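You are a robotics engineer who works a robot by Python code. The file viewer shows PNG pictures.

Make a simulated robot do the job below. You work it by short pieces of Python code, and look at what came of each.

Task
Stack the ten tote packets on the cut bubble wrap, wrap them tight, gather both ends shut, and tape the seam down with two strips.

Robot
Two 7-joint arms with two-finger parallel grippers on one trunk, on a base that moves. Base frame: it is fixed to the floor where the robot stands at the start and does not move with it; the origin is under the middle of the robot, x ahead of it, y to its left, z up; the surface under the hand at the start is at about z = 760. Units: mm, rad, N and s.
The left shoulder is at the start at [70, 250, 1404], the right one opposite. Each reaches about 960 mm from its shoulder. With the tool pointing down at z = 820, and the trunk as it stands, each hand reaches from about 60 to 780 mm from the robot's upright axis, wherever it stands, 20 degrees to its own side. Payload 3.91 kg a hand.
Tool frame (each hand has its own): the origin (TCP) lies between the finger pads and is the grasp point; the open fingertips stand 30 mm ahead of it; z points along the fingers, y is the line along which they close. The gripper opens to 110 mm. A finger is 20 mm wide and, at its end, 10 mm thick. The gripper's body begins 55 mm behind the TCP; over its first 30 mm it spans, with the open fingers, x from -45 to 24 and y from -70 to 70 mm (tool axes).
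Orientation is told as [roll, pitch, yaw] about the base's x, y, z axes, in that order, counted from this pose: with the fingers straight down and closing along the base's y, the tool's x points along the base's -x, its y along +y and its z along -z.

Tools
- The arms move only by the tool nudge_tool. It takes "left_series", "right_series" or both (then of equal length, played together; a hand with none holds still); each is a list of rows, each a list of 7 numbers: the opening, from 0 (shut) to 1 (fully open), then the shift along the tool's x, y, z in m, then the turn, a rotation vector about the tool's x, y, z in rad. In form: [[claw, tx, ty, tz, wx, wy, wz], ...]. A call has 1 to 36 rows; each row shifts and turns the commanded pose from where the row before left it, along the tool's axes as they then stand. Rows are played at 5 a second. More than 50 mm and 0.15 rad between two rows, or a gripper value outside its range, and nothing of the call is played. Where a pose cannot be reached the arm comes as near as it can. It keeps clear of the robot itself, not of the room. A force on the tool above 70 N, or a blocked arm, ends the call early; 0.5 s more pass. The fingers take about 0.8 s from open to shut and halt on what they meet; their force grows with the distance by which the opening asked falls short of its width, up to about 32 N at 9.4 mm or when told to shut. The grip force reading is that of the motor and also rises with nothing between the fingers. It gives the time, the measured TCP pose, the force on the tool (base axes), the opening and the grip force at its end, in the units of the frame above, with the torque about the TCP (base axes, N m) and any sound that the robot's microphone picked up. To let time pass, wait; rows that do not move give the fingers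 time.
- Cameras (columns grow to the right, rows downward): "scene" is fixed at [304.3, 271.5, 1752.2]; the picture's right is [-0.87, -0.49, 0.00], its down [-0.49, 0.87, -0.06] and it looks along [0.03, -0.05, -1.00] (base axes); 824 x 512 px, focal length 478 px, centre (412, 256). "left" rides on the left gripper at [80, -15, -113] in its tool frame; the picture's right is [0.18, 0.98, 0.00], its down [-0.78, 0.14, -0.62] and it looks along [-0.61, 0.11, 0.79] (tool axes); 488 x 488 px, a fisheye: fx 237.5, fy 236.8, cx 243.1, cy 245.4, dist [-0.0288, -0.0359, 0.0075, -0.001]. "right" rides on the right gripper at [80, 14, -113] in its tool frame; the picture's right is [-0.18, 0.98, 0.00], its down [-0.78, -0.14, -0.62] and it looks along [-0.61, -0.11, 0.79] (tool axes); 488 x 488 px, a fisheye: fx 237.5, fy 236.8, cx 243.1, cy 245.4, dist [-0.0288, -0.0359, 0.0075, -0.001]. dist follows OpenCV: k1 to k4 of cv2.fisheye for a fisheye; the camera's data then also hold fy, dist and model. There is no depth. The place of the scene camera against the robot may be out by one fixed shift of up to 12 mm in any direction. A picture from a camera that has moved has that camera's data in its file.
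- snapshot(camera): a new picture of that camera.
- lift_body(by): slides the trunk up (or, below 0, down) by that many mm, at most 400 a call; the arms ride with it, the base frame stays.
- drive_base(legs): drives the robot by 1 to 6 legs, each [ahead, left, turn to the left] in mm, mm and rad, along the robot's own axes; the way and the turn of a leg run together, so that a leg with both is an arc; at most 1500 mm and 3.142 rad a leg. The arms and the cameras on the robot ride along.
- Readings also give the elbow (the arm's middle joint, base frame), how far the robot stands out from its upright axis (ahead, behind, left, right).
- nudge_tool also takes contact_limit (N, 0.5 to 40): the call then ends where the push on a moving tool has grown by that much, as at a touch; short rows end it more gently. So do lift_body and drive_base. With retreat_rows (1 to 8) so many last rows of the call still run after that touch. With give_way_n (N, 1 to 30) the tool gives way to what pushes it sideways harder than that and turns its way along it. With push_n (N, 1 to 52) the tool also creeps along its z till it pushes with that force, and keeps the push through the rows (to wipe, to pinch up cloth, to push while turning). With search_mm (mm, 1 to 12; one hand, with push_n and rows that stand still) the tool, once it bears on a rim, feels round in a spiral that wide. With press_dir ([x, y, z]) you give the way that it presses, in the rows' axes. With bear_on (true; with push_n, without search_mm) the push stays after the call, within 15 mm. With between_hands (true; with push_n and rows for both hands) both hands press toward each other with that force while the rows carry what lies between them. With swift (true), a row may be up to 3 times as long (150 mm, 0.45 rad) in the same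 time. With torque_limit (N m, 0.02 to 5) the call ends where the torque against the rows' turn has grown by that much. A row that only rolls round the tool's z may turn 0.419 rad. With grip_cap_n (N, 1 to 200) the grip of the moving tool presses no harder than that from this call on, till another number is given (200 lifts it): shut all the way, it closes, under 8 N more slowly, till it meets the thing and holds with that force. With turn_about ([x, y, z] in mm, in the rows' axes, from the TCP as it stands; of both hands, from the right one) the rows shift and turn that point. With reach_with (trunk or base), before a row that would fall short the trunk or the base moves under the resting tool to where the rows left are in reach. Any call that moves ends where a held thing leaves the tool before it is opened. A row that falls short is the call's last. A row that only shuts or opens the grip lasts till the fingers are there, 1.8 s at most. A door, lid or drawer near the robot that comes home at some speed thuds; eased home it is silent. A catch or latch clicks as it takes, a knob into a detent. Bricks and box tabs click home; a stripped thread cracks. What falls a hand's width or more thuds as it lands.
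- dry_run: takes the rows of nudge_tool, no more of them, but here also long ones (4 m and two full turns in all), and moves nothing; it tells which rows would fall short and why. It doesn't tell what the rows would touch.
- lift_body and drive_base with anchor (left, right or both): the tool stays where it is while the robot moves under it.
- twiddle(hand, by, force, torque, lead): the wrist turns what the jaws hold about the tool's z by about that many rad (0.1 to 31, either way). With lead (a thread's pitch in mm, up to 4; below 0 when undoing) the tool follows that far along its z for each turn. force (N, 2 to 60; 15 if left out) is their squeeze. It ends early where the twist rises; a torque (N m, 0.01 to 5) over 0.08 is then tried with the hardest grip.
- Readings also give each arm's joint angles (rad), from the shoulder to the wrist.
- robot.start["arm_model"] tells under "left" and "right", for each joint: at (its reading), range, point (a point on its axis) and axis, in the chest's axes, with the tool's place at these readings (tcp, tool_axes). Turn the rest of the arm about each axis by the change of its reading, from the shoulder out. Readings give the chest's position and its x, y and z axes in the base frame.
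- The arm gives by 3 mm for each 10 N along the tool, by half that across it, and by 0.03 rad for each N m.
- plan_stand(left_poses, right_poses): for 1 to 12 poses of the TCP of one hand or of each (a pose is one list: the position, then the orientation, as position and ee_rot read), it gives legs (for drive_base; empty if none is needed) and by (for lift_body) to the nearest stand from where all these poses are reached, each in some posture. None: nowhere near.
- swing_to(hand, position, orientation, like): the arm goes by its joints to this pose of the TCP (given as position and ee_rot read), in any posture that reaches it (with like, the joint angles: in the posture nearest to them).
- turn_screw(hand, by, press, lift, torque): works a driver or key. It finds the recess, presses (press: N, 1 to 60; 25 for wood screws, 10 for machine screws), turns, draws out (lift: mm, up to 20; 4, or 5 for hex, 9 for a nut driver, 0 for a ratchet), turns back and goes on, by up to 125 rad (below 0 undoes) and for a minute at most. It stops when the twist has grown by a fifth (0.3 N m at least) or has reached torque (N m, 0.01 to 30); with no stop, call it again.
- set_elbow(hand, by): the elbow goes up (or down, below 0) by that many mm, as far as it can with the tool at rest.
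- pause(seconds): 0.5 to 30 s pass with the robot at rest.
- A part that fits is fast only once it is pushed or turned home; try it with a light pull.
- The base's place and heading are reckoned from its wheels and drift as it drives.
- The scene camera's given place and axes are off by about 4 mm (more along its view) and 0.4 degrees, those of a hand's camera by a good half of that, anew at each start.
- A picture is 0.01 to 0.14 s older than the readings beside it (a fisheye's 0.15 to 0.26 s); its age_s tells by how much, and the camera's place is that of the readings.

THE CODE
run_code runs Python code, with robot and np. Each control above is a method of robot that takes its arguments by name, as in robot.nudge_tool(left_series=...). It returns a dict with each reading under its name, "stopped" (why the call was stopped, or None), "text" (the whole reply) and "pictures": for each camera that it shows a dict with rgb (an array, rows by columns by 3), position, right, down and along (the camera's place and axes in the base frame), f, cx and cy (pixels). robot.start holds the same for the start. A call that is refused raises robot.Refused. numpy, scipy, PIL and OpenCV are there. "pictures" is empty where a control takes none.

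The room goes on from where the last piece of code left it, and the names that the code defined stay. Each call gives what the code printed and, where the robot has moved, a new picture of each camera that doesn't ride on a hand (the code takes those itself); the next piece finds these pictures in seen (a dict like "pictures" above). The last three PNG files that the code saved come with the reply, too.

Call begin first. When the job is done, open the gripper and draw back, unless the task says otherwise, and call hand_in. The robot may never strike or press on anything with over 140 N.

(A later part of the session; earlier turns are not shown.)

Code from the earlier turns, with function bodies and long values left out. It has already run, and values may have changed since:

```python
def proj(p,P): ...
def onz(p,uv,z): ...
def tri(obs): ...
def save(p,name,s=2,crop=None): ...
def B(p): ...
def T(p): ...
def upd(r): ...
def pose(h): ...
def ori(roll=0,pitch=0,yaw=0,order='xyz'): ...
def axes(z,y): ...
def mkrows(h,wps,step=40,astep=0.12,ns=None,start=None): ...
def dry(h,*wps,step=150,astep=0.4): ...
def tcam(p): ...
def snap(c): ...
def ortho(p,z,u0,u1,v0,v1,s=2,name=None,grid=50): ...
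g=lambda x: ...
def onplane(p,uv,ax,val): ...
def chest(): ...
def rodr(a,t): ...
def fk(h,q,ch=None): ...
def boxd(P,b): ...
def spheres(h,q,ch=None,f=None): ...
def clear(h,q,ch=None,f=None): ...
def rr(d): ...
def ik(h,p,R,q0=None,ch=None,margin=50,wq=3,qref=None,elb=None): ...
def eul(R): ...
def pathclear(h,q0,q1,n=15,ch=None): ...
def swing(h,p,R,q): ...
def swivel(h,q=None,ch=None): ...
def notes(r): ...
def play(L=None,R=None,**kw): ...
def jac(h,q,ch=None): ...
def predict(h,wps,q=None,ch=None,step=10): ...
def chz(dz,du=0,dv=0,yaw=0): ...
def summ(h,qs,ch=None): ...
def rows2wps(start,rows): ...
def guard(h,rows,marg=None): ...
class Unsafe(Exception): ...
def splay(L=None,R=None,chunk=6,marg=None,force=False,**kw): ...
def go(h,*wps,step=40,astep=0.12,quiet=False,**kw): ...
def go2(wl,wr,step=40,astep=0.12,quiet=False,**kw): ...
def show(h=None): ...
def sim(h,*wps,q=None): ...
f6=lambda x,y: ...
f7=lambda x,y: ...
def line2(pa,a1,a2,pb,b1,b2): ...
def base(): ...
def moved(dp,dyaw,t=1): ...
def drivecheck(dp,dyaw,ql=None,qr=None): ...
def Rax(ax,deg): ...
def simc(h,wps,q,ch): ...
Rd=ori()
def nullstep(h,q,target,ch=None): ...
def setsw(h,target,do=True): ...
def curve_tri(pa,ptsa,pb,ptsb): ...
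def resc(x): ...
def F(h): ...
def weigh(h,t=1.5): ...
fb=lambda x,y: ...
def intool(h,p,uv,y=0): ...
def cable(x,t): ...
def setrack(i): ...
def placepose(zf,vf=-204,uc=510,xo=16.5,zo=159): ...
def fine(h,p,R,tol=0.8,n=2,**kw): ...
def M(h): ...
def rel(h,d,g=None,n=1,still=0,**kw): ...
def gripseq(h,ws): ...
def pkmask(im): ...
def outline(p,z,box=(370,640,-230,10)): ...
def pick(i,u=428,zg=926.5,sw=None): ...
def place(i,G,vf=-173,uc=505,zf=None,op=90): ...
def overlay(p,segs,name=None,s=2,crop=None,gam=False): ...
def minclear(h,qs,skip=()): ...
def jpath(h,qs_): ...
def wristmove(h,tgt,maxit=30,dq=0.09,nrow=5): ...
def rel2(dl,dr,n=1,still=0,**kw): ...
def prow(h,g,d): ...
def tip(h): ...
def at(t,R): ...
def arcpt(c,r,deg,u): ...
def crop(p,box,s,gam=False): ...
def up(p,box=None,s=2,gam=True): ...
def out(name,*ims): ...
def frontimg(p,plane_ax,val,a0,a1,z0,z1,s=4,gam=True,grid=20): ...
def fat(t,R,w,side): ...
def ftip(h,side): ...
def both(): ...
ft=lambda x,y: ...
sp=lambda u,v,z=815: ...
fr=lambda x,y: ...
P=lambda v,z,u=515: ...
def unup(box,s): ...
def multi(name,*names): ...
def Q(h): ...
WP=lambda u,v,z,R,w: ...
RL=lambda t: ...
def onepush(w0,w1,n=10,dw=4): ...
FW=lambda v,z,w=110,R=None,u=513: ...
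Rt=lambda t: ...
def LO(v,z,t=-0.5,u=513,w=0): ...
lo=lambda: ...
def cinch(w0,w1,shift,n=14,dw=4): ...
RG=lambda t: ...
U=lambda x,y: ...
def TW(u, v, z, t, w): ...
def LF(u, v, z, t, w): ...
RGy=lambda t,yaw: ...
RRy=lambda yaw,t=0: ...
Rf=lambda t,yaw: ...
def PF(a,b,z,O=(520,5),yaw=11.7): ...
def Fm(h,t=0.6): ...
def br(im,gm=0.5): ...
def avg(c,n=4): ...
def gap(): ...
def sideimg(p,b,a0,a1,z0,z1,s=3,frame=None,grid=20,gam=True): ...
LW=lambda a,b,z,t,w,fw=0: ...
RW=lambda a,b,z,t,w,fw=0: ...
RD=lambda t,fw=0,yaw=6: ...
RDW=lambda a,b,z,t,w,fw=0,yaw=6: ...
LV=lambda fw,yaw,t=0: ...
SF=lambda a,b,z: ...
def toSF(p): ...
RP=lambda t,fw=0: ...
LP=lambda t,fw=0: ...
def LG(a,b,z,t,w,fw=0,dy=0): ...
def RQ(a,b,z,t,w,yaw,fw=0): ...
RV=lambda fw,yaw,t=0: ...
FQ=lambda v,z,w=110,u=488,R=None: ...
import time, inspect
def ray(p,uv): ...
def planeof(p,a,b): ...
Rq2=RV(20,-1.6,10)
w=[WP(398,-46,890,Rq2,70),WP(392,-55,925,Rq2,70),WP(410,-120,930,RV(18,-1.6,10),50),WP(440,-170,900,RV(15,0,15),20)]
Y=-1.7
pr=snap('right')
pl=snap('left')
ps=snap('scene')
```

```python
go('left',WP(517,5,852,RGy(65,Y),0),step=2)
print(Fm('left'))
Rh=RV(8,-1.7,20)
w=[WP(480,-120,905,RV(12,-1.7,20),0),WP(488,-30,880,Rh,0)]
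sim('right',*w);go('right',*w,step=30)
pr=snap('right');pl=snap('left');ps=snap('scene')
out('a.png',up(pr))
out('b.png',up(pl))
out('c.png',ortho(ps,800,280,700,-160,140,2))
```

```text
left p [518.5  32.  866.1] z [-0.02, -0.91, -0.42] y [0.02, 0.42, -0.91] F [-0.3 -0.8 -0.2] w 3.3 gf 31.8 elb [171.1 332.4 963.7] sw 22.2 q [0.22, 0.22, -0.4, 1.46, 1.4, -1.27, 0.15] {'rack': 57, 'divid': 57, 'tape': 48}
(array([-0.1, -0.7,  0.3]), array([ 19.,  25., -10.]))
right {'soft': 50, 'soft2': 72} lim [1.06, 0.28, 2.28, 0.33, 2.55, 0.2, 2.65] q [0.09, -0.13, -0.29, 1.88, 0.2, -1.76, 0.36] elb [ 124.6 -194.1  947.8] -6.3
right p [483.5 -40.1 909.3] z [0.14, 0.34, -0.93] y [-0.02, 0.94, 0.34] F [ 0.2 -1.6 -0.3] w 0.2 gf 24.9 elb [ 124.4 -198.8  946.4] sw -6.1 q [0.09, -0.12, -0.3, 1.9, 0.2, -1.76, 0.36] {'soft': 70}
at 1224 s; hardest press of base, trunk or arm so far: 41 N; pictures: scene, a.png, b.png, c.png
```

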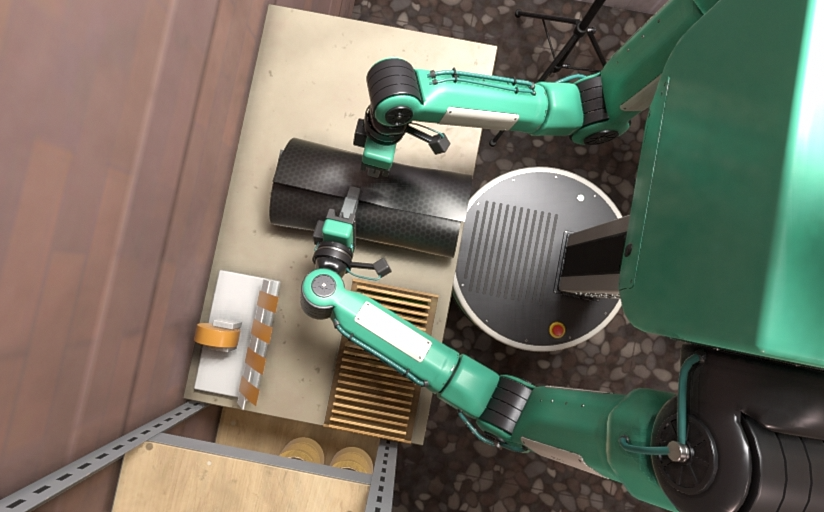

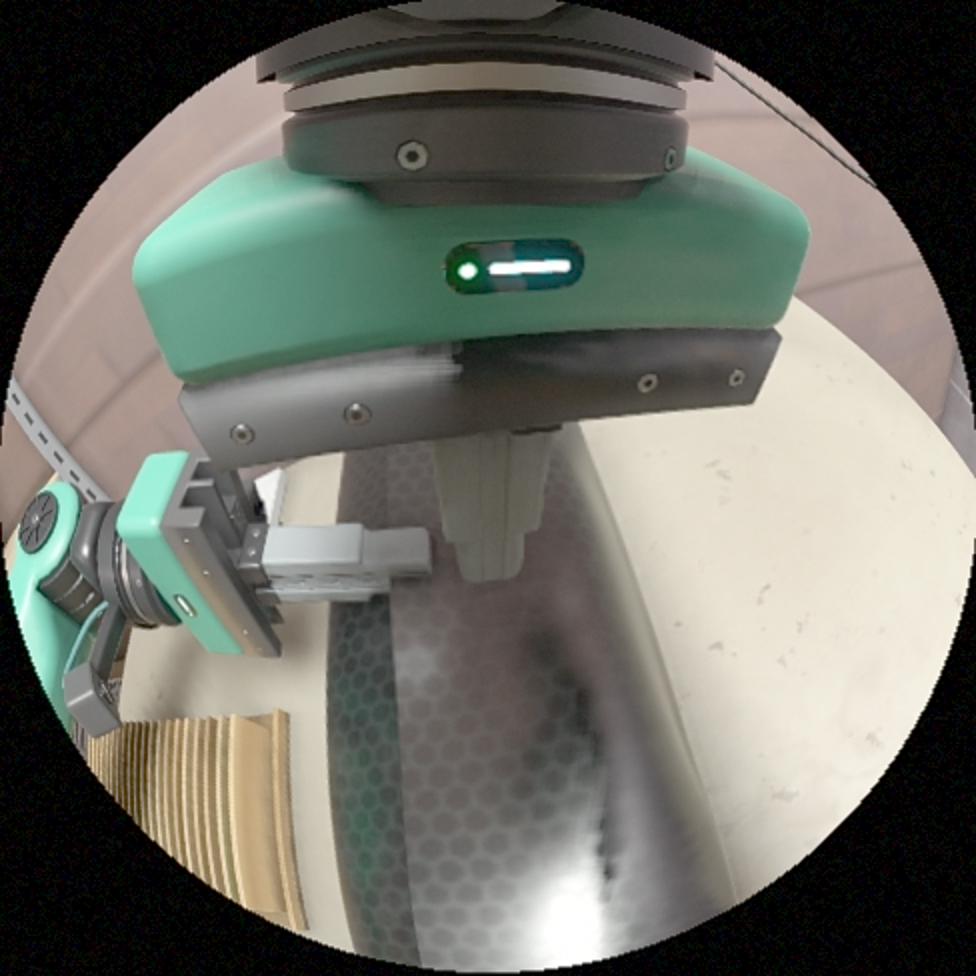

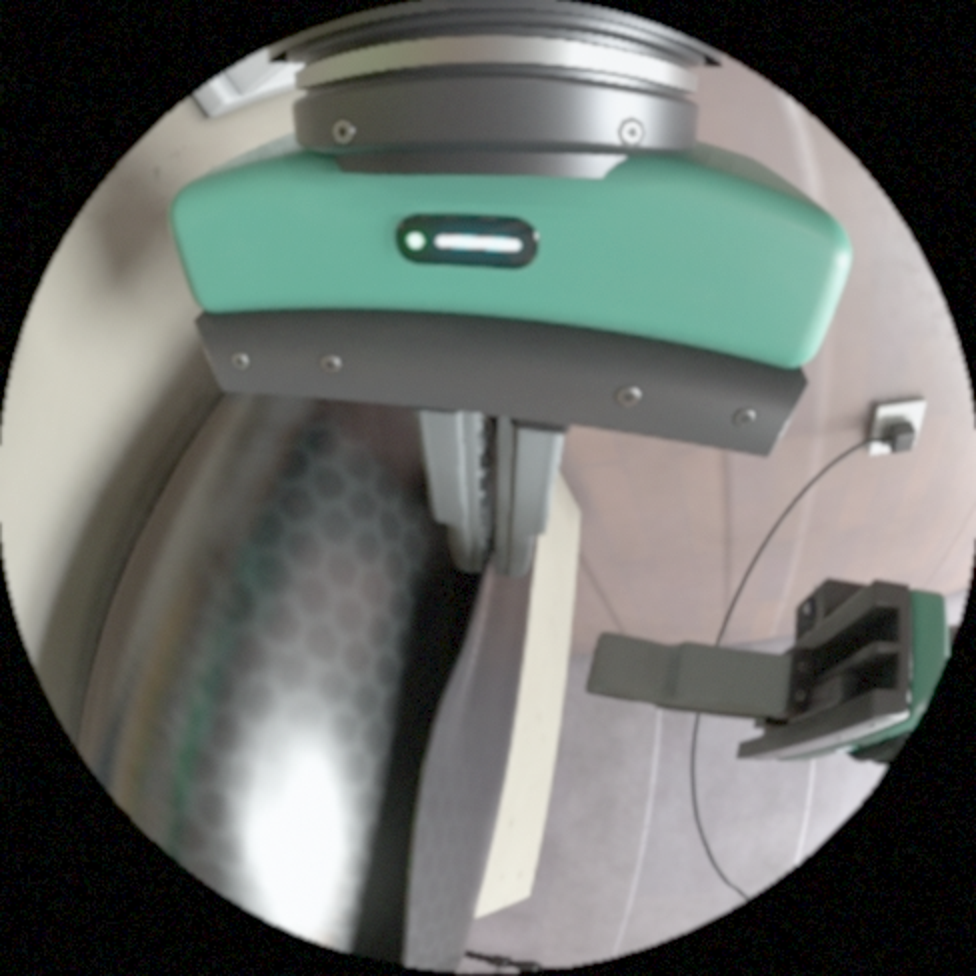

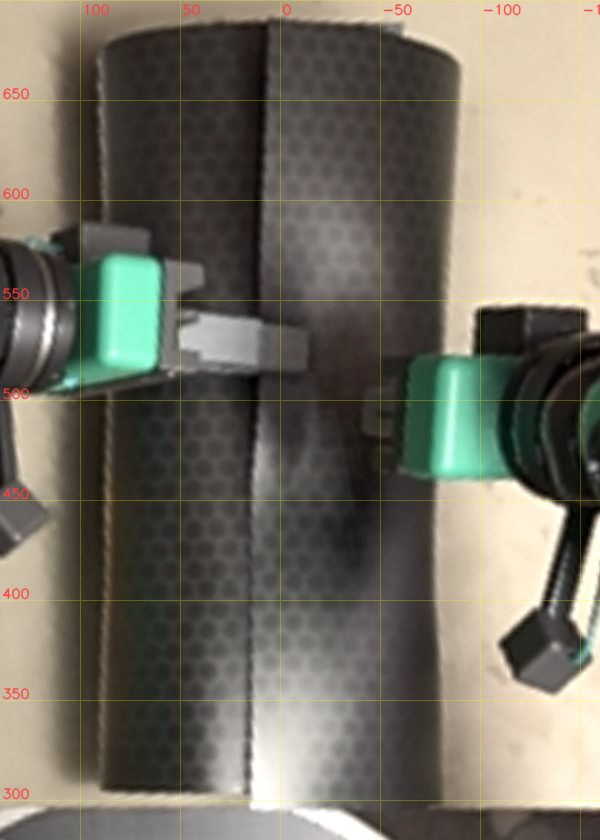

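```python
Rh=RV(2,-1.7,16)
w=[WP(488,-10,866,Rh,1)]
sim('right',*w);go('right',*w,step=20)
f0=Fm('right')[0]
r=rel('right',(0,0,-30),n=15,contact_limit=3.5)
show('right');print(tip('right'),Fm('right'),f0,Fm('left'))
pr=snap('right');pl=snap('left');ps=snap('scene')
out('a.png',up(pr))
out('b.png',up(pl))
```

```text
right {'soft': 70, 'soft2': 90} lim [1.24, 0.24, 2.23, 0.62, 2.66, 0.18, 2.58] q [0.15, -0.17, -0.33, 1.77, 0.14, -1.83, 0.42] elb [ 147.1 -180.   954.1] -7.1
right p [487.1 -17.9 892.6] z [0.05, 0.27, -0.96] y [0.02, 0.96, 0.27] F [ 0.3 -0.3  1. ] w 0.2 gf 24.9 elb [ 146.4 -180.7  950.1] sw -6.9 q [0.14, -0.16, -0.34, 1.78, 0.14, -1.83, 0.42] {'soft': 70}
NOTE: ["stopped in row 13 (right hand): the force on the tool changed by as much as was asked; the commanded pose now lies on the row's line, as far along as the tool got"]
right p [487.  -18.9 872.6] z [0.05, 0.27, -0.96] y [0.02, 0.96, 0.27] F [ 0.4 -1.1  1.1] w 0.2 gf 25.1 elb [ 139.1 -185.4  951.6] sw -6.8 q [0.13, -0.15, -0.33, 1.74, 0.14, -1.77, 0.41] {'soft': 71}
[488.4 -10.8 843.8] (array([-0.9, -0.4,  1.3]), array([  0.,   0., -10.])) [ 0.8 -0.2 -0.1] (array([-0.1,  1.2, -0.3]), array([ 57., -19.,  30.]))
at 1231 s; hardest press of base, trunk or arm so far: 41 N; pictures: scene, a.png, b.png
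```

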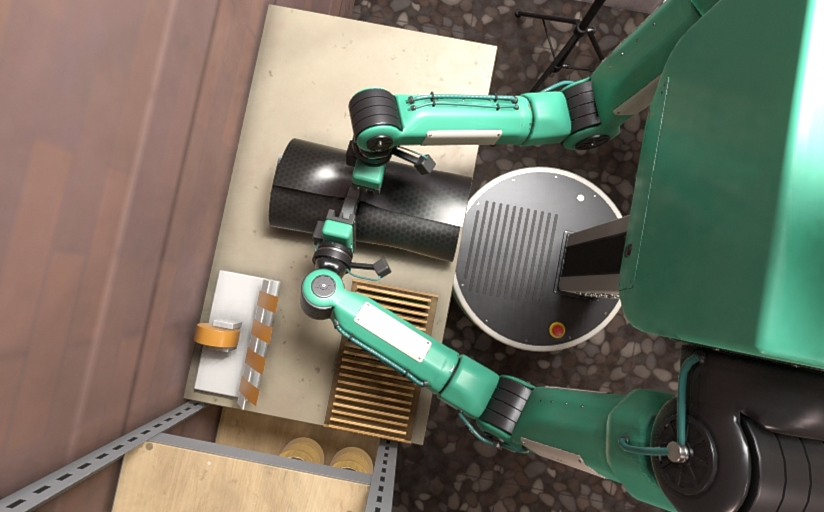

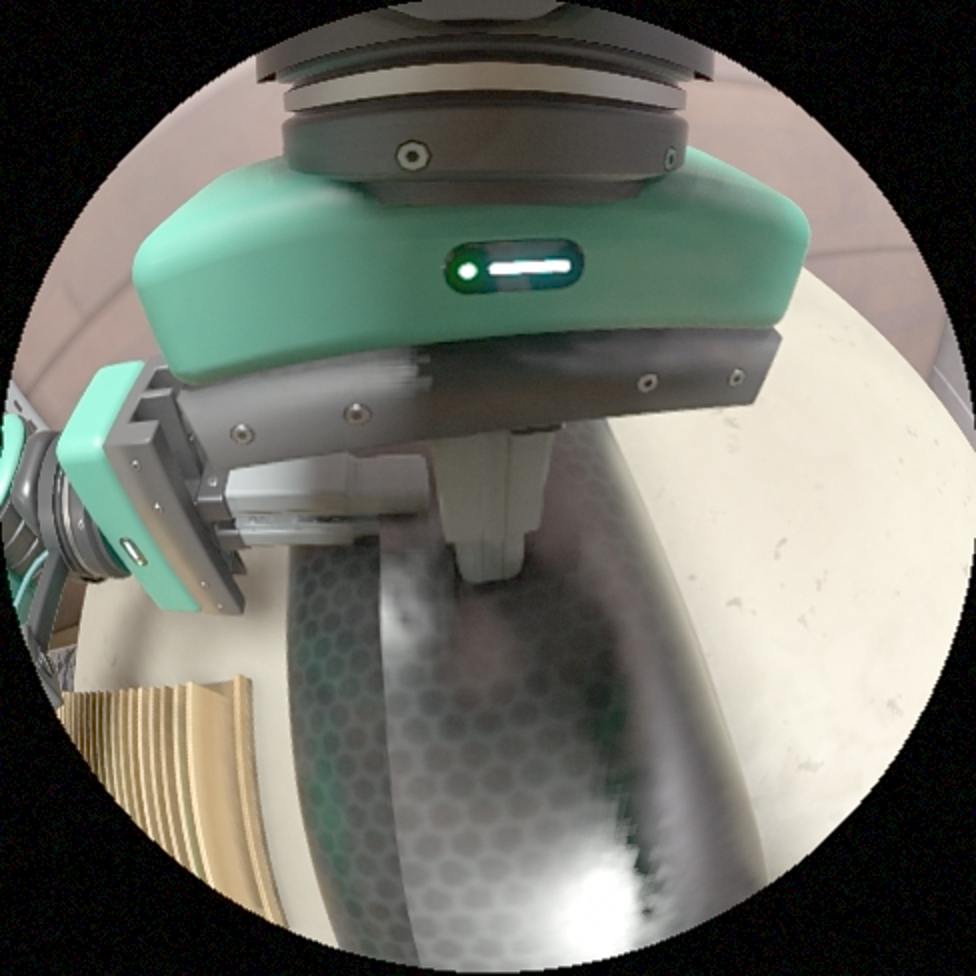

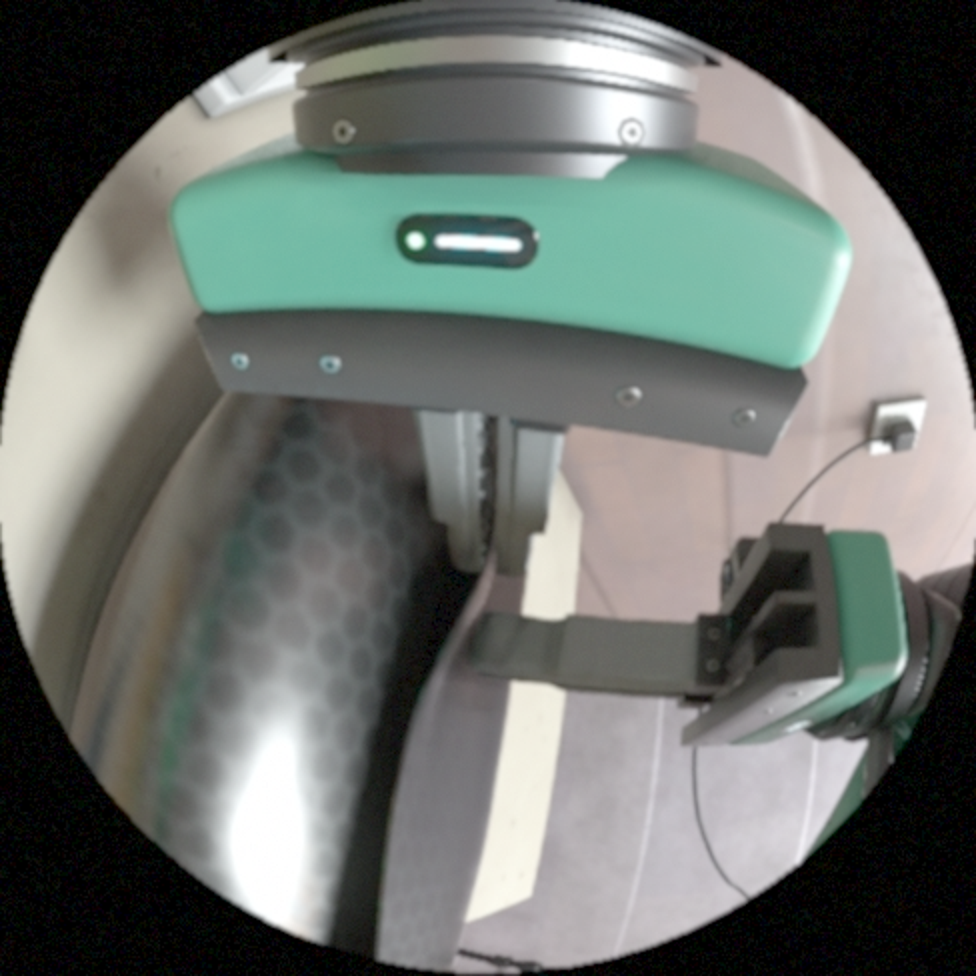

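```python
rel('right',(0,0,-3),n=2,still=2);print(tip('right'),Fm('right'))
gripseq('left',[10,10])
go('left',WP(518,25,858,RGy(65,Y),10),WP(519,50,870,RGy(62,Y),10),step=8)
print(tip('right'),Fm('right'))
pr=snap('right');pl=snap('left');ps=snap('scene')
out('a.png',up(pr))
out('b.png',up(pl))
out('c.png',ortho(ps,800,280,700,-160,140,2))
```

```text
[489.4  -9.8 841.9] (array([-0.5, -1.2,  4.4]), array([19., -6., 10.]))
left p [520.2  76.5 884.8] z [-0.02, -0.88, -0.47] y [0.01, 0.47, -0.88] F [-0.1  0.1 -0.3] w 10.2 gf 0.0 elb [169.4 362.6 973.9] sw 27.0 q [0.22, 0.3, -0.38, 1.54, 1.4, -1.32, 0.22] {'tape': 57}
[489.2  -9.4 841.4] (array([-0.1,  0.4,  4. ]), array([ -9.,  35., -10.]))
at 1236 s; hardest press of base, trunk or arm so far: 41 N; pictures: scene, a.png, b.png, c.png
```

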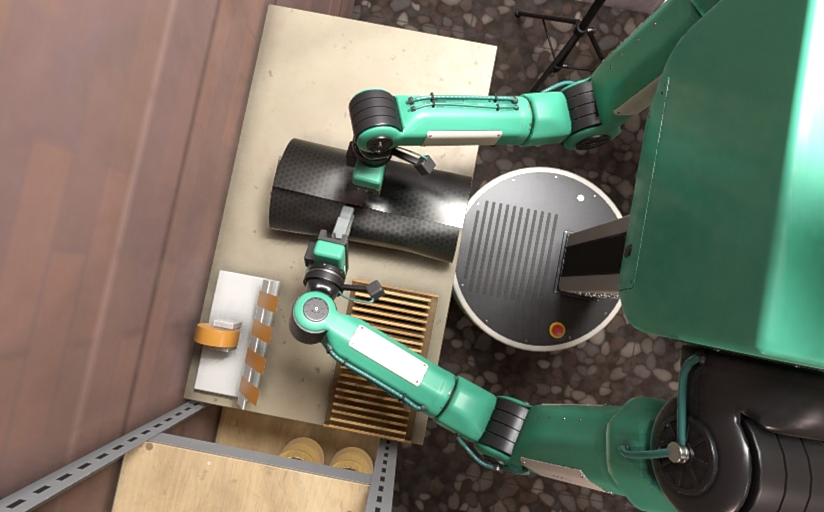

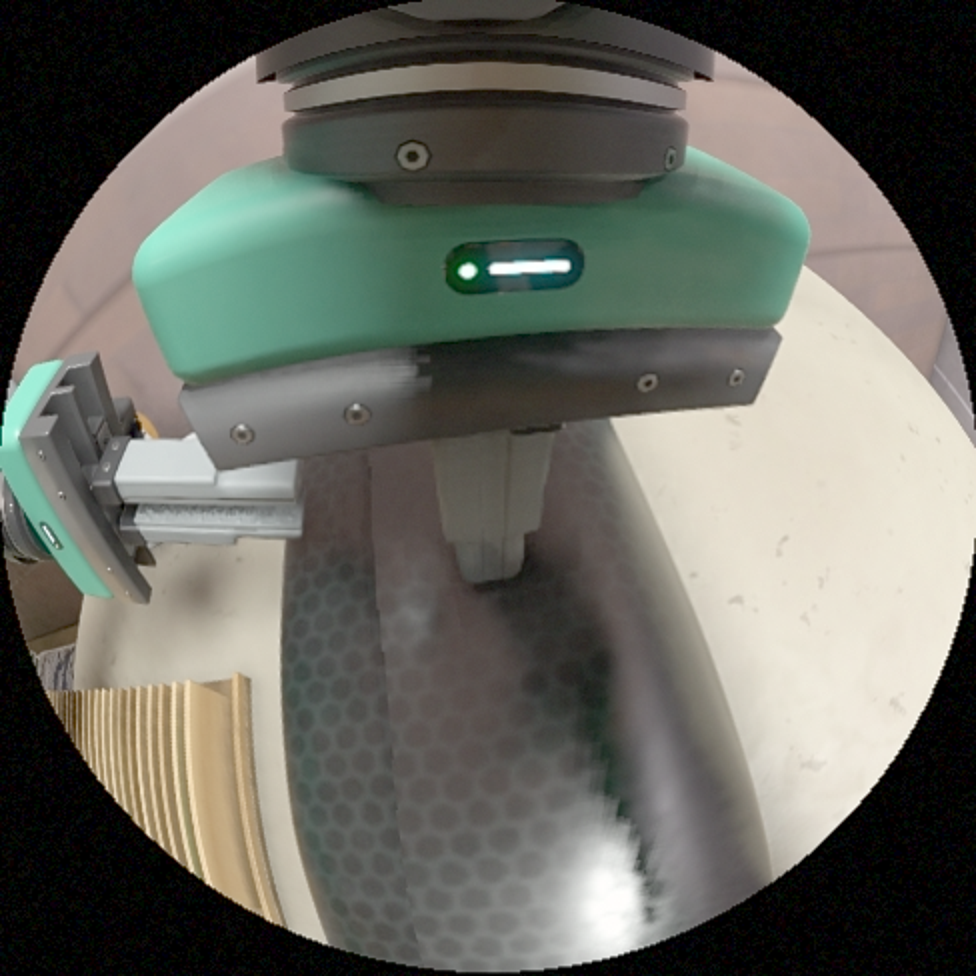

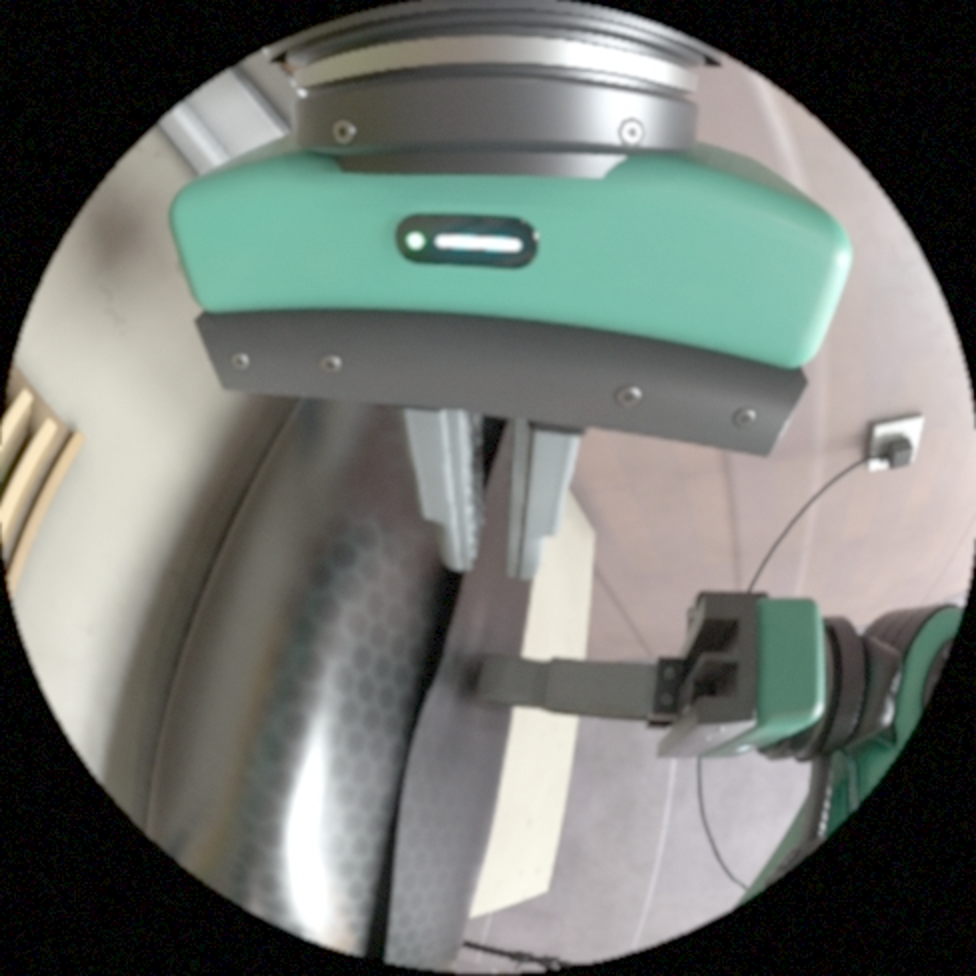

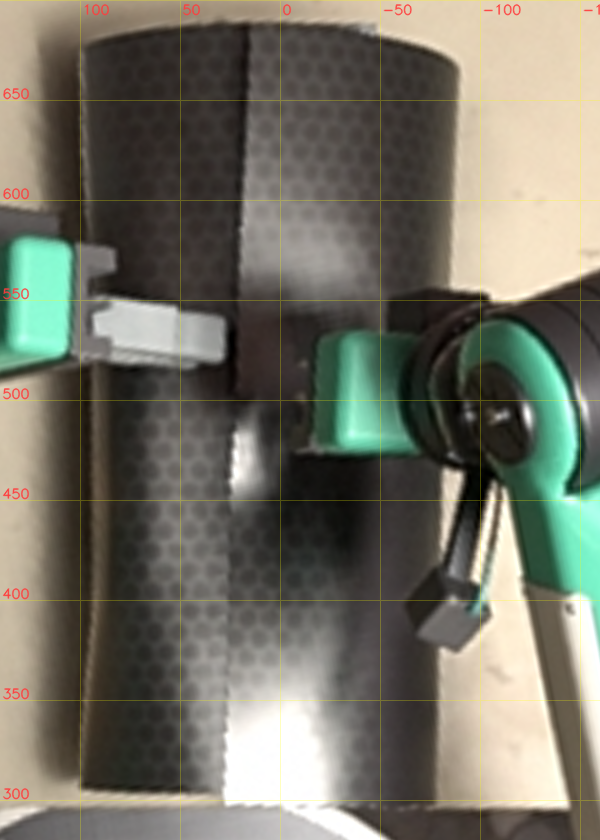

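```python
Rfv=LV(42,-12)
w=[WP(500,110,910,RGy(45,-3),10),WP(400,130,930,LV(15,-5,15),30),WP(300,70,900,LV(35,-10,5),80),WP(262,0,840,Rfv,110),WP(262,-8,815,Rfv,110)]
sim('left',*w)
for x in w: go('left',x,quiet=True)
show('left')
pl=avg('left',2)
out('a.png',br(up(pl),0.7))
out('b.png',br(frontimg(pl,0,305,-120,130,745,885,4),0.75))
out('c.png',br(frontimg(pl,0,391,-120,130,745,885,4),0.6))
```

```text
left {'post1': 76, 'board': 92, 'rack': 83, 'divid': 83, 'tape': 54} lim [0.92, 0.71, 1.37, 0.1, 1.46, 0.41, 1.93] q [-0.23, 0.36, -1.2, 2.07, -0.72, -1.27, 1.08] elb [ -9.7 370.4 967.5] -9.2
left p [240.7  -4.8 837.4] z [0.65, -0.14, -0.75] y [0.21, 0.98, -0.0] F [-0.4 -0.5 -0.1] w 109.7 gf 0.1 elb [ -6.6 370.2 963.9] sw -9.1 q [-0.22, 0.35, -1.21, 2.07, -0.72, -1.28, 1.08] {}
at 1242 s; hardest press of base, trunk or arm so far: 41 N; pictures: scene, a.png, b.png, c.png
```

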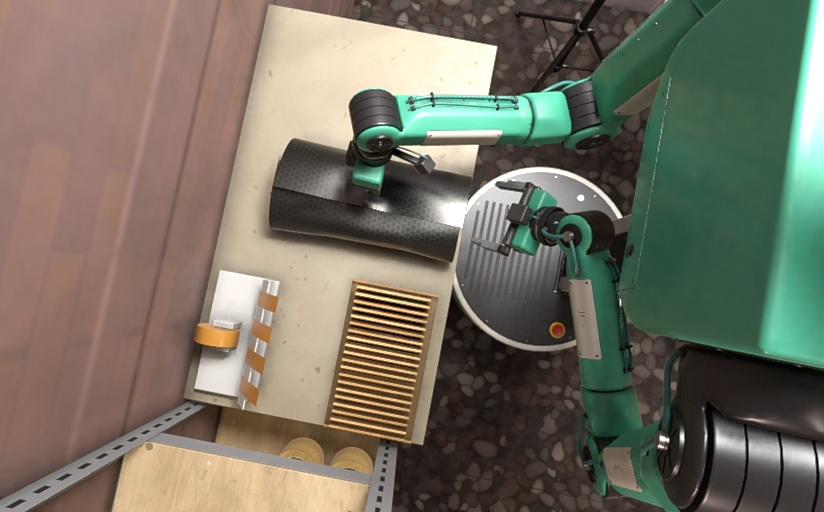

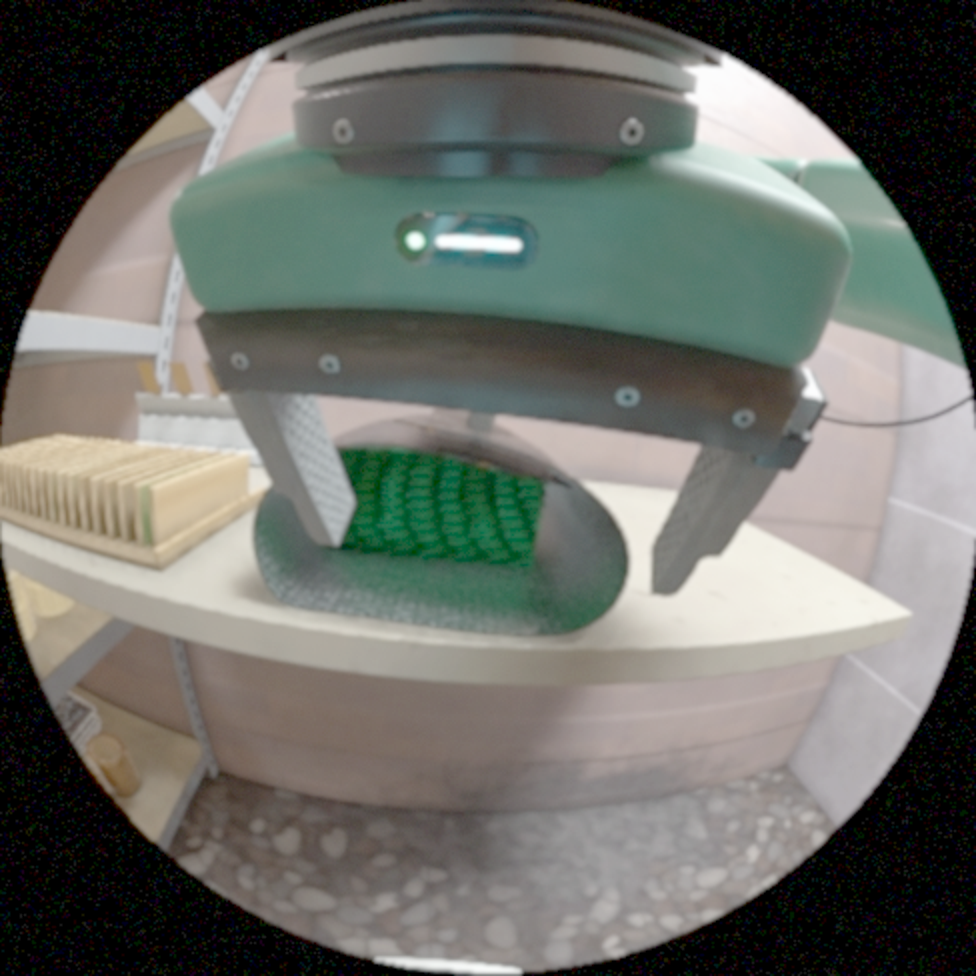

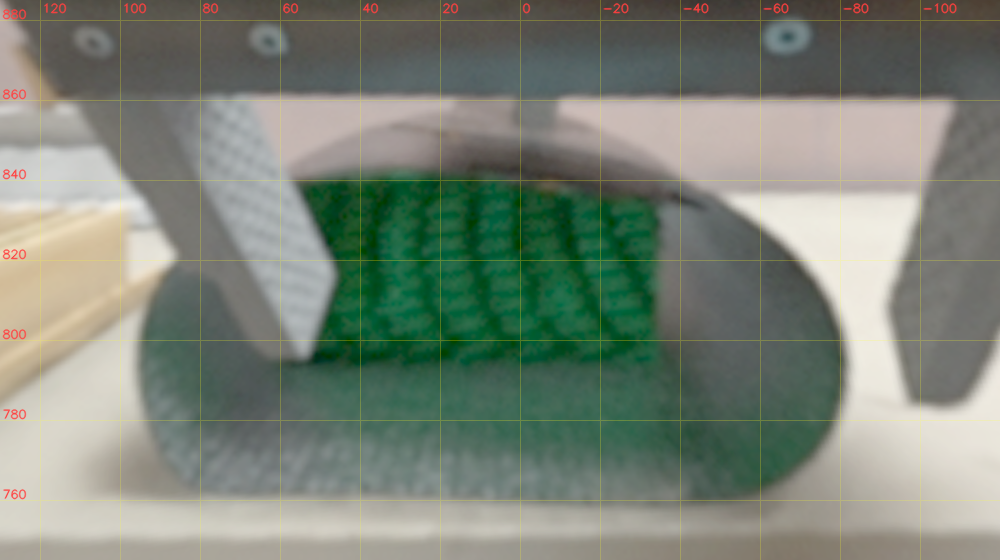

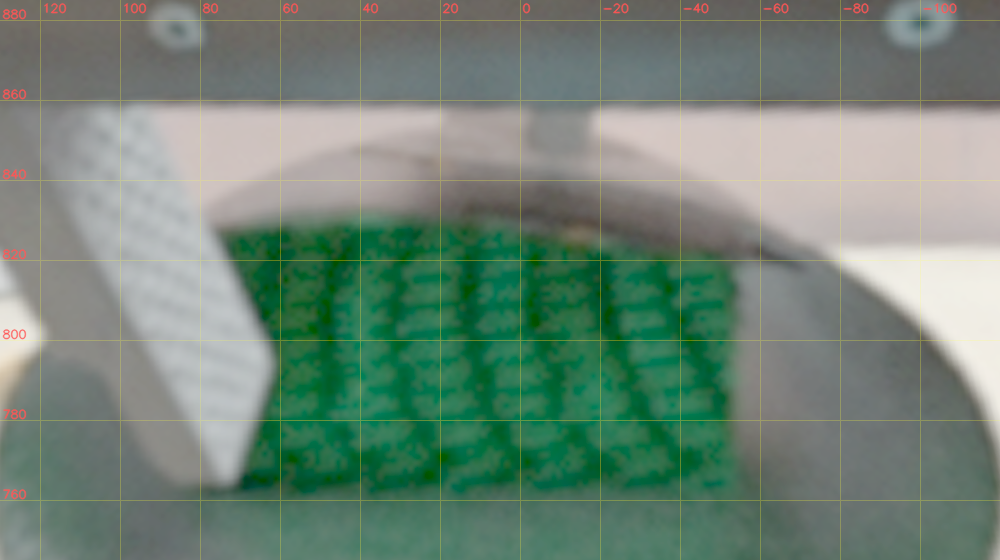

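```python
Rl=RGy(55,-1.7)
w=[WP(262,0,845,Rfv,60),WP(300,70,900,LV(35,-10,5),20),WP(400,130,930,LV(15,-5,15),1),WP(520,110,910,RGy(45,-3),1),WP(552,40,880,Rl,1),WP(552,6,866,Rl,1)]
sim('left',*w)
for x in w: go('left',x,quiet=True)
show('left')
r=rel('left',(0,0,-22),n=11,contact_limit=3)
print(tip('left'),Fm('left'),Fm('right'))
pr=snap('right');pl=snap('left')
out('a.png',up(pr))
out('b.png',up(pl))
```

```text
left {'post1': 73, 'board': 90, 'rack': 104, 'divid': 104, 'tape': 40} lim [0.93, 0.63, 1.36, 0.1, 1.56, 0.4, 1.92] q [0.35, 0.23, -0.47, 1.44, 1.26, -1.3, 0.31] elb [216.9 332.  978.6] 25.1
left p [551.3  31.6 881.4] z [-0.03, -0.82, -0.57] y [0.02, 0.57, -0.82] F [ 0.3  0.8 -0.2] w 0.0 gf 24.2 elb [216.2 335.7 976.1] sw 25.3 q [0.34, 0.24, -0.48, 1.46, 1.26, -1.3, 0.31] {'tape': 63}
[550.8   6.9 846.3] (array([0. , 0.1, 2.3]), array([-54.,  29., -20.])) (array([-1.7,  0.2,  2.5]), array([25., 13.,  0.]))
at 1253 s; hardest press of base, trunk or arm so far: 41 N; pictures: scene, a.png, b.png
```

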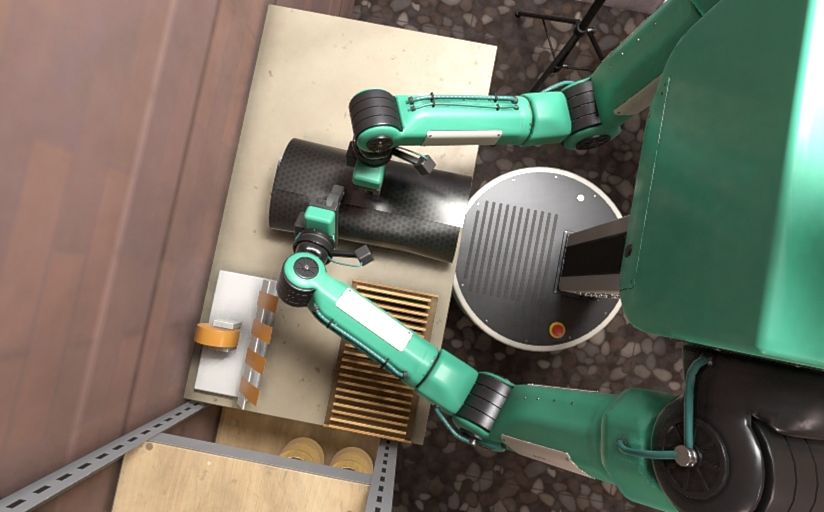

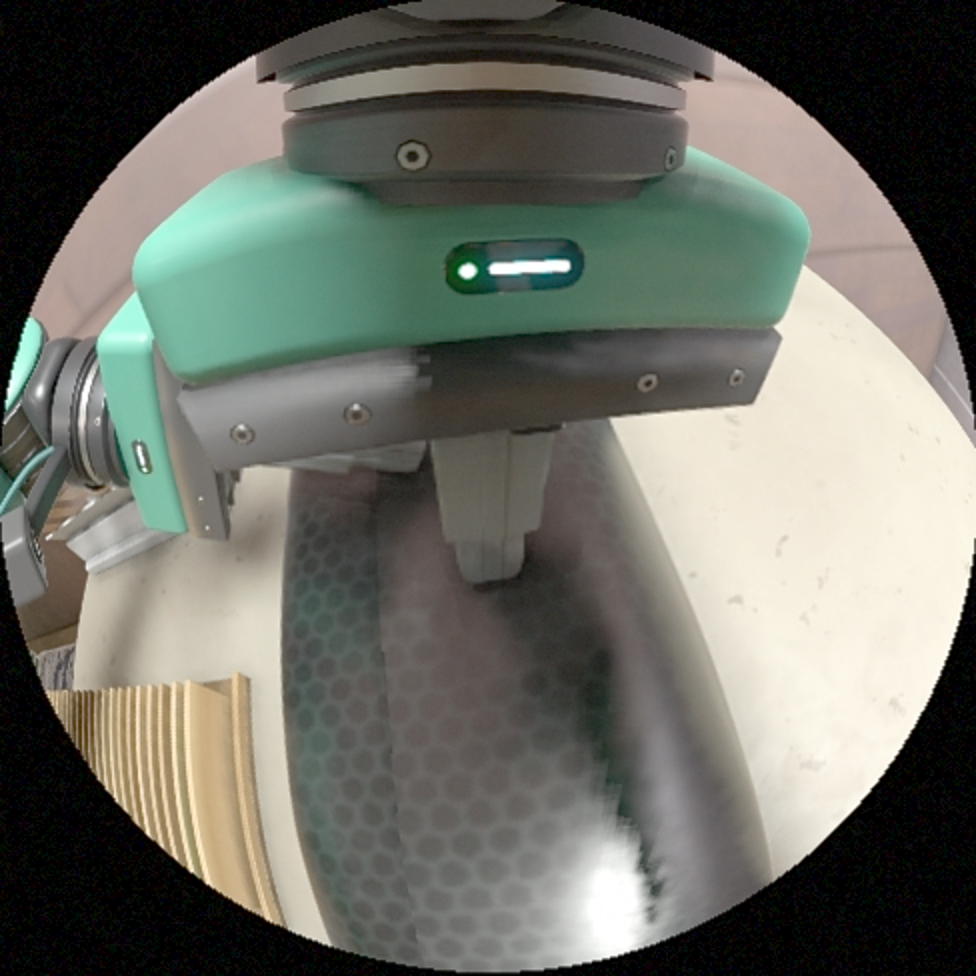

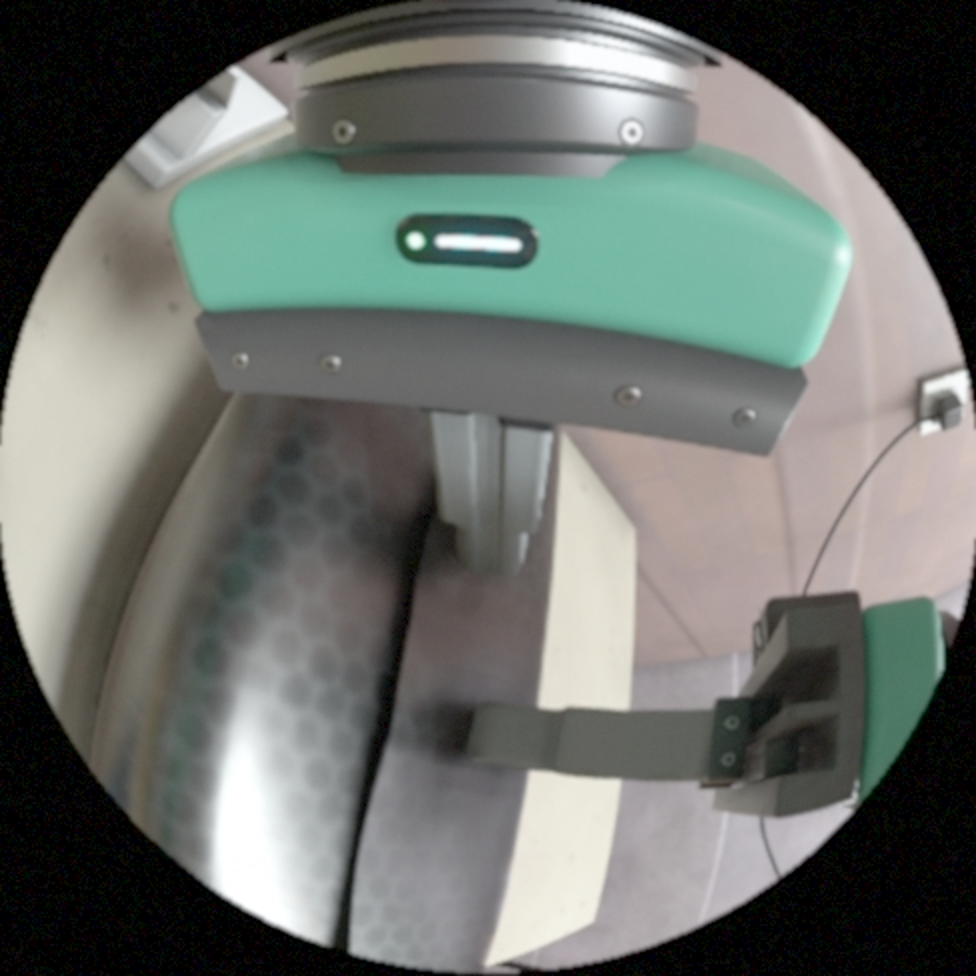

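```python
def CH(u,v,z,t,w,fw=2,yaw=-1.7):
    R=RV(fw,yaw,t); return (fat(np.array([u,v,z],float),R,w,1),R,w)
rel('right',(0,0,22),n=3)
w=[CH(488,-8,885,10,40,6),CH(488,5,893,22,110,6),CH(488,10,872,28,110,4),CH(488,12,845,28,110)]
sim('right',*w)
go('right',*w,step=12)
print(ftip('right',1),ftip('right',-1),Fm('left'))
pr=snap('right');pl=snap('left')
out('a.png',up(pr))
out('b.png',up(pl))
```

```text
right {'soft': 73, 'soft2': 91} lim [1.23, 0.24, 2.18, 0.65, 2.49, 0.15, 2.56] q [0.07, -0.11, -0.18, 1.71, 0.37, -1.66, 0.27] elb [ 118.7 -201.8  945.6] -7.1
right p [484.8 -50.5 845.6] z [0.04, 0.47, -0.88] y [0.01, 0.88, 0.47] F [-0.  -0.4  0.3] w 109.5 gf 0.0 elb [ 116.  -200.   944.2] sw -7.0 q [0.07, -0.11, -0.18, 1.73, 0.38, -1.66, 0.26] {'soft': 72}
[486.5  11.9 845.1] [485.7 -84.5 793.3] (array([-1. ,  0.5,  2.5]), array([-79.,  16.,  10.]))
at 1258 s; hardest press of base, trunk or arm so far: 41 N; pictures: scene, a.png, b.png
```

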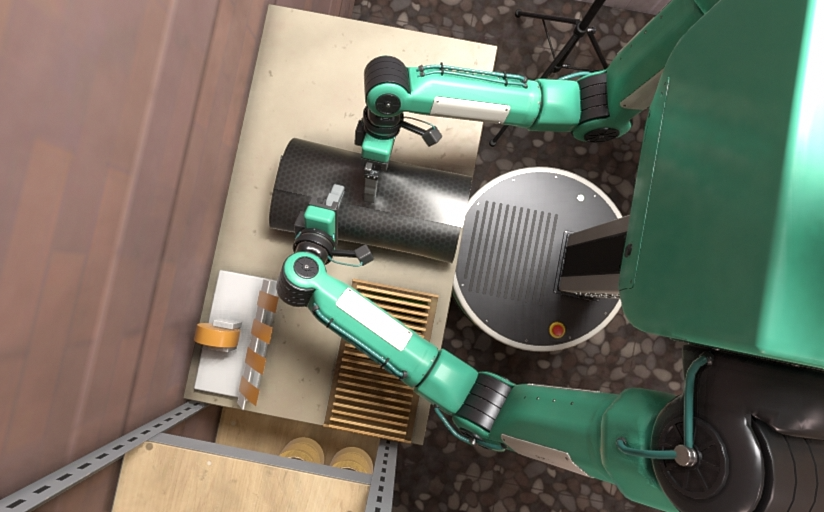

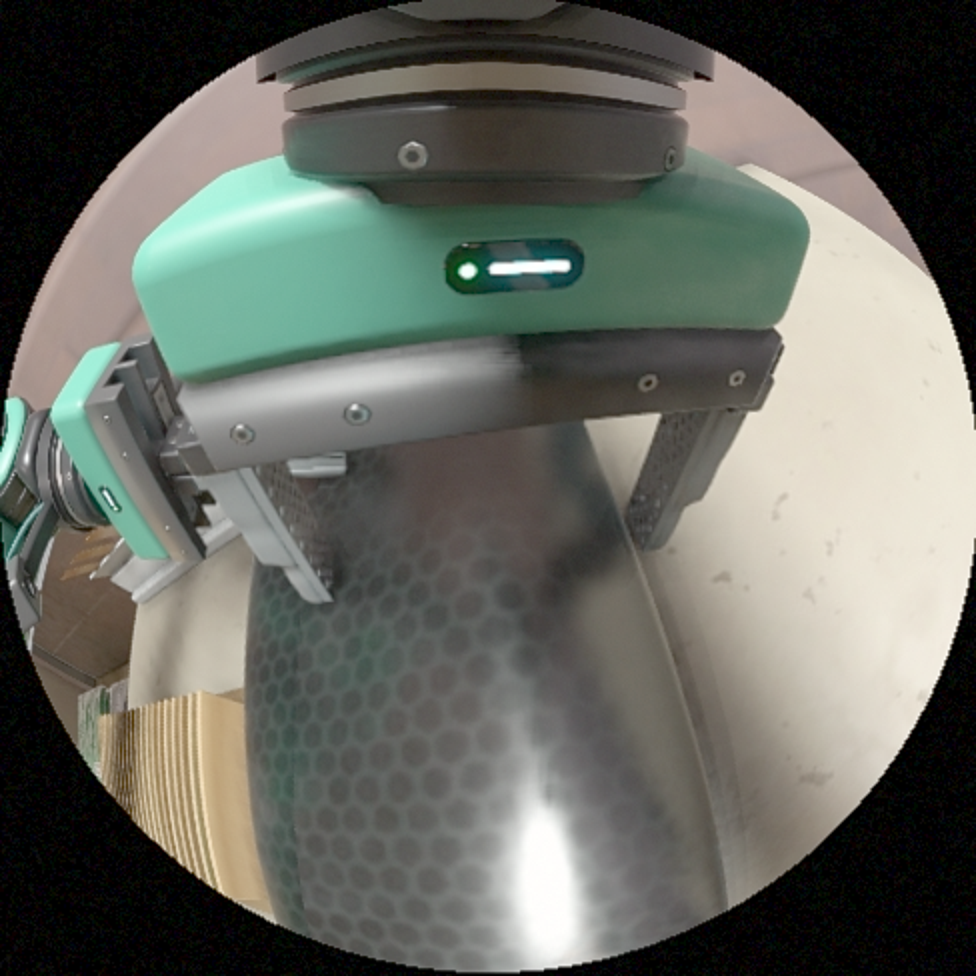

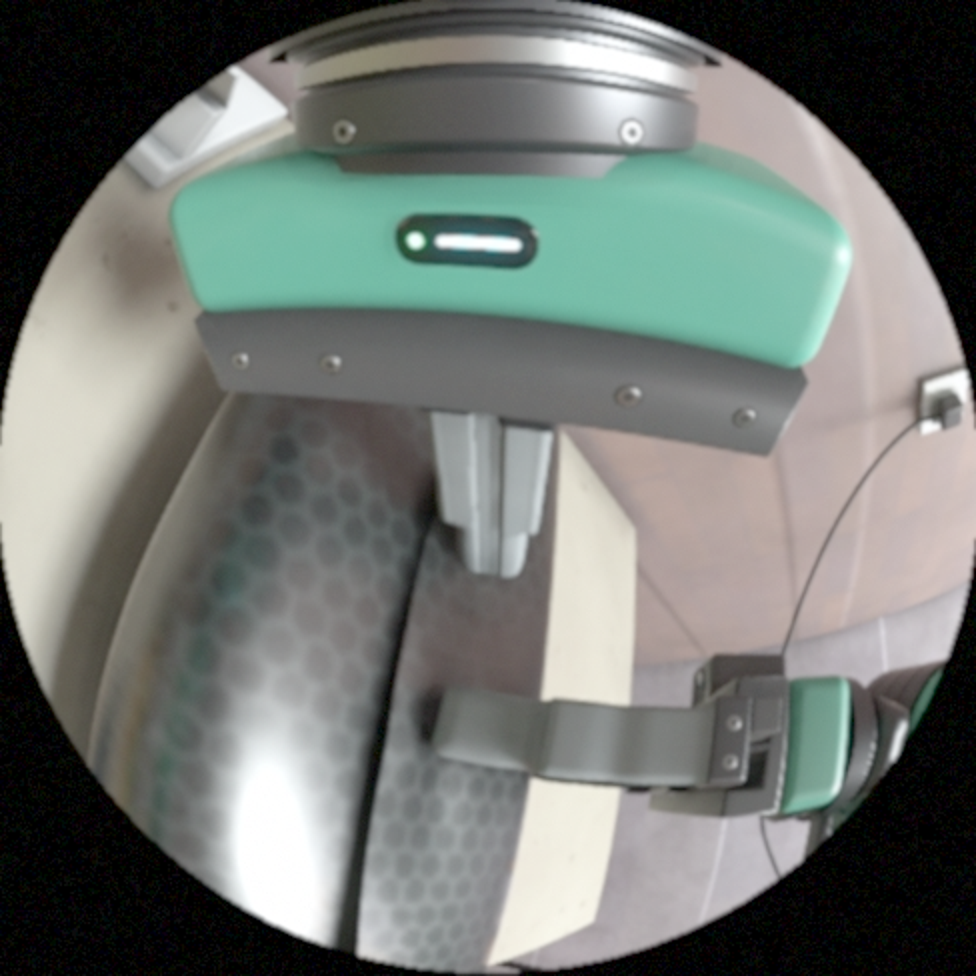

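```python
go('right',CH(488,12,839.5,28,104),step=3)
print(ftip('right',1),ftip('right',-1),Fm('right'))
Lf=Rax('z',-1.5)@Rax('x',-6)@Rax('z',-90)@Rd
w=[WP(552,14,872,Rl,1),WP(530,90,900,RGy(30,-3),30),WP(495,120,890,Rax('x',-10)@Rax('z',-45)@Rd,60),WP(490,122,860,Lf,90),WP(490,120,783,Lf,90),WP(490,96,783,Lf,90)]
q=None
for x in w: q=sim('left',x) if q is None else q
sim('left',*w[:2]);sim('left',*w[:3]);sim('left',*w[:4]);sim('left',*w)
```

```text
right p [486.9 -47.1 842.8] z [0.05, 0.47, -0.88] y [0.01, 0.88, 0.47] F [-0.4 -0.1  2.4] w 103.7 gf 0.4 elb [ 120.9 -200.   945.9] sw -7.1 q [0.07, -0.11, -0.19, 1.71, 0.37, -1.65, 0.27] {'soft': 72}
[488.7  12.8 840.6] [487.9 -78.9 792.1] (array([-1.4,  0.3,  1.3]), array([123., -10.,  40.]))
left {'rack': 87, 'divid': 87, 'tape': 48} lim [1.48, 0.63, 2.09, 1.04, 1.59, 0.69, 2.68] q [0.34, 0.25, -0.47, 1.47, 1.27, -1.31, 0.32] elb [217.  339.7 979.4] 26.0
left {'post1': 70, 'board': 79, 'rack': 87, 'divid': 87, 'tape': 48} lim [1.48, 0.63, 1.99, 0.79, 1.59, 0.46, 2.38] q [0.42, 0.41, -0.58, 1.73, 1.02, -1.54, 0.62] elb [ 234.9  400.1 1008.5] 36.9
left {'post1': 28, 'board': 60, 'rack': 87, 'divid': 87, 'bottle': 108, 'tape': 48} lim [1.48, 0.63, 1.7, 0.66, 1.59, 0.36, 2.38] q [0.53, 0.53, -0.86, 1.86, 0.86, -1.64, 0.14] elb [ 260.1  437.8 1043.1] 49.4
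left {'post1': 2, 'board': 60, 'rack': 87, 'divid': 87, 'bottle': 83, 'tape': 48} lim [1.48, 0.63, 1.49, 0.66, 1.59, 0.36, 2.38] q [0.63, 0.57, -1.07, 1.81, 0.88, -1.55, -0.58] elb [ 282.3  451.3 1068.1] 58.5
left {'post1': 3, 'board': 59, 'rack': 81, 'divid': 81, 'bottle': 84, 'tape': 48} lim [1.48, 0.63, 1.43, 0.66, 1.59, 0.36, 2.36] q [0.58, 0.48, -1.13, 1.64, 0.79, -1.42, -0.62] elb [ 275.7  418.3 1041.8] 56.5
at 1262 s; hardest press of base, trunk or arm so far: 41 N; pictures: scene
```

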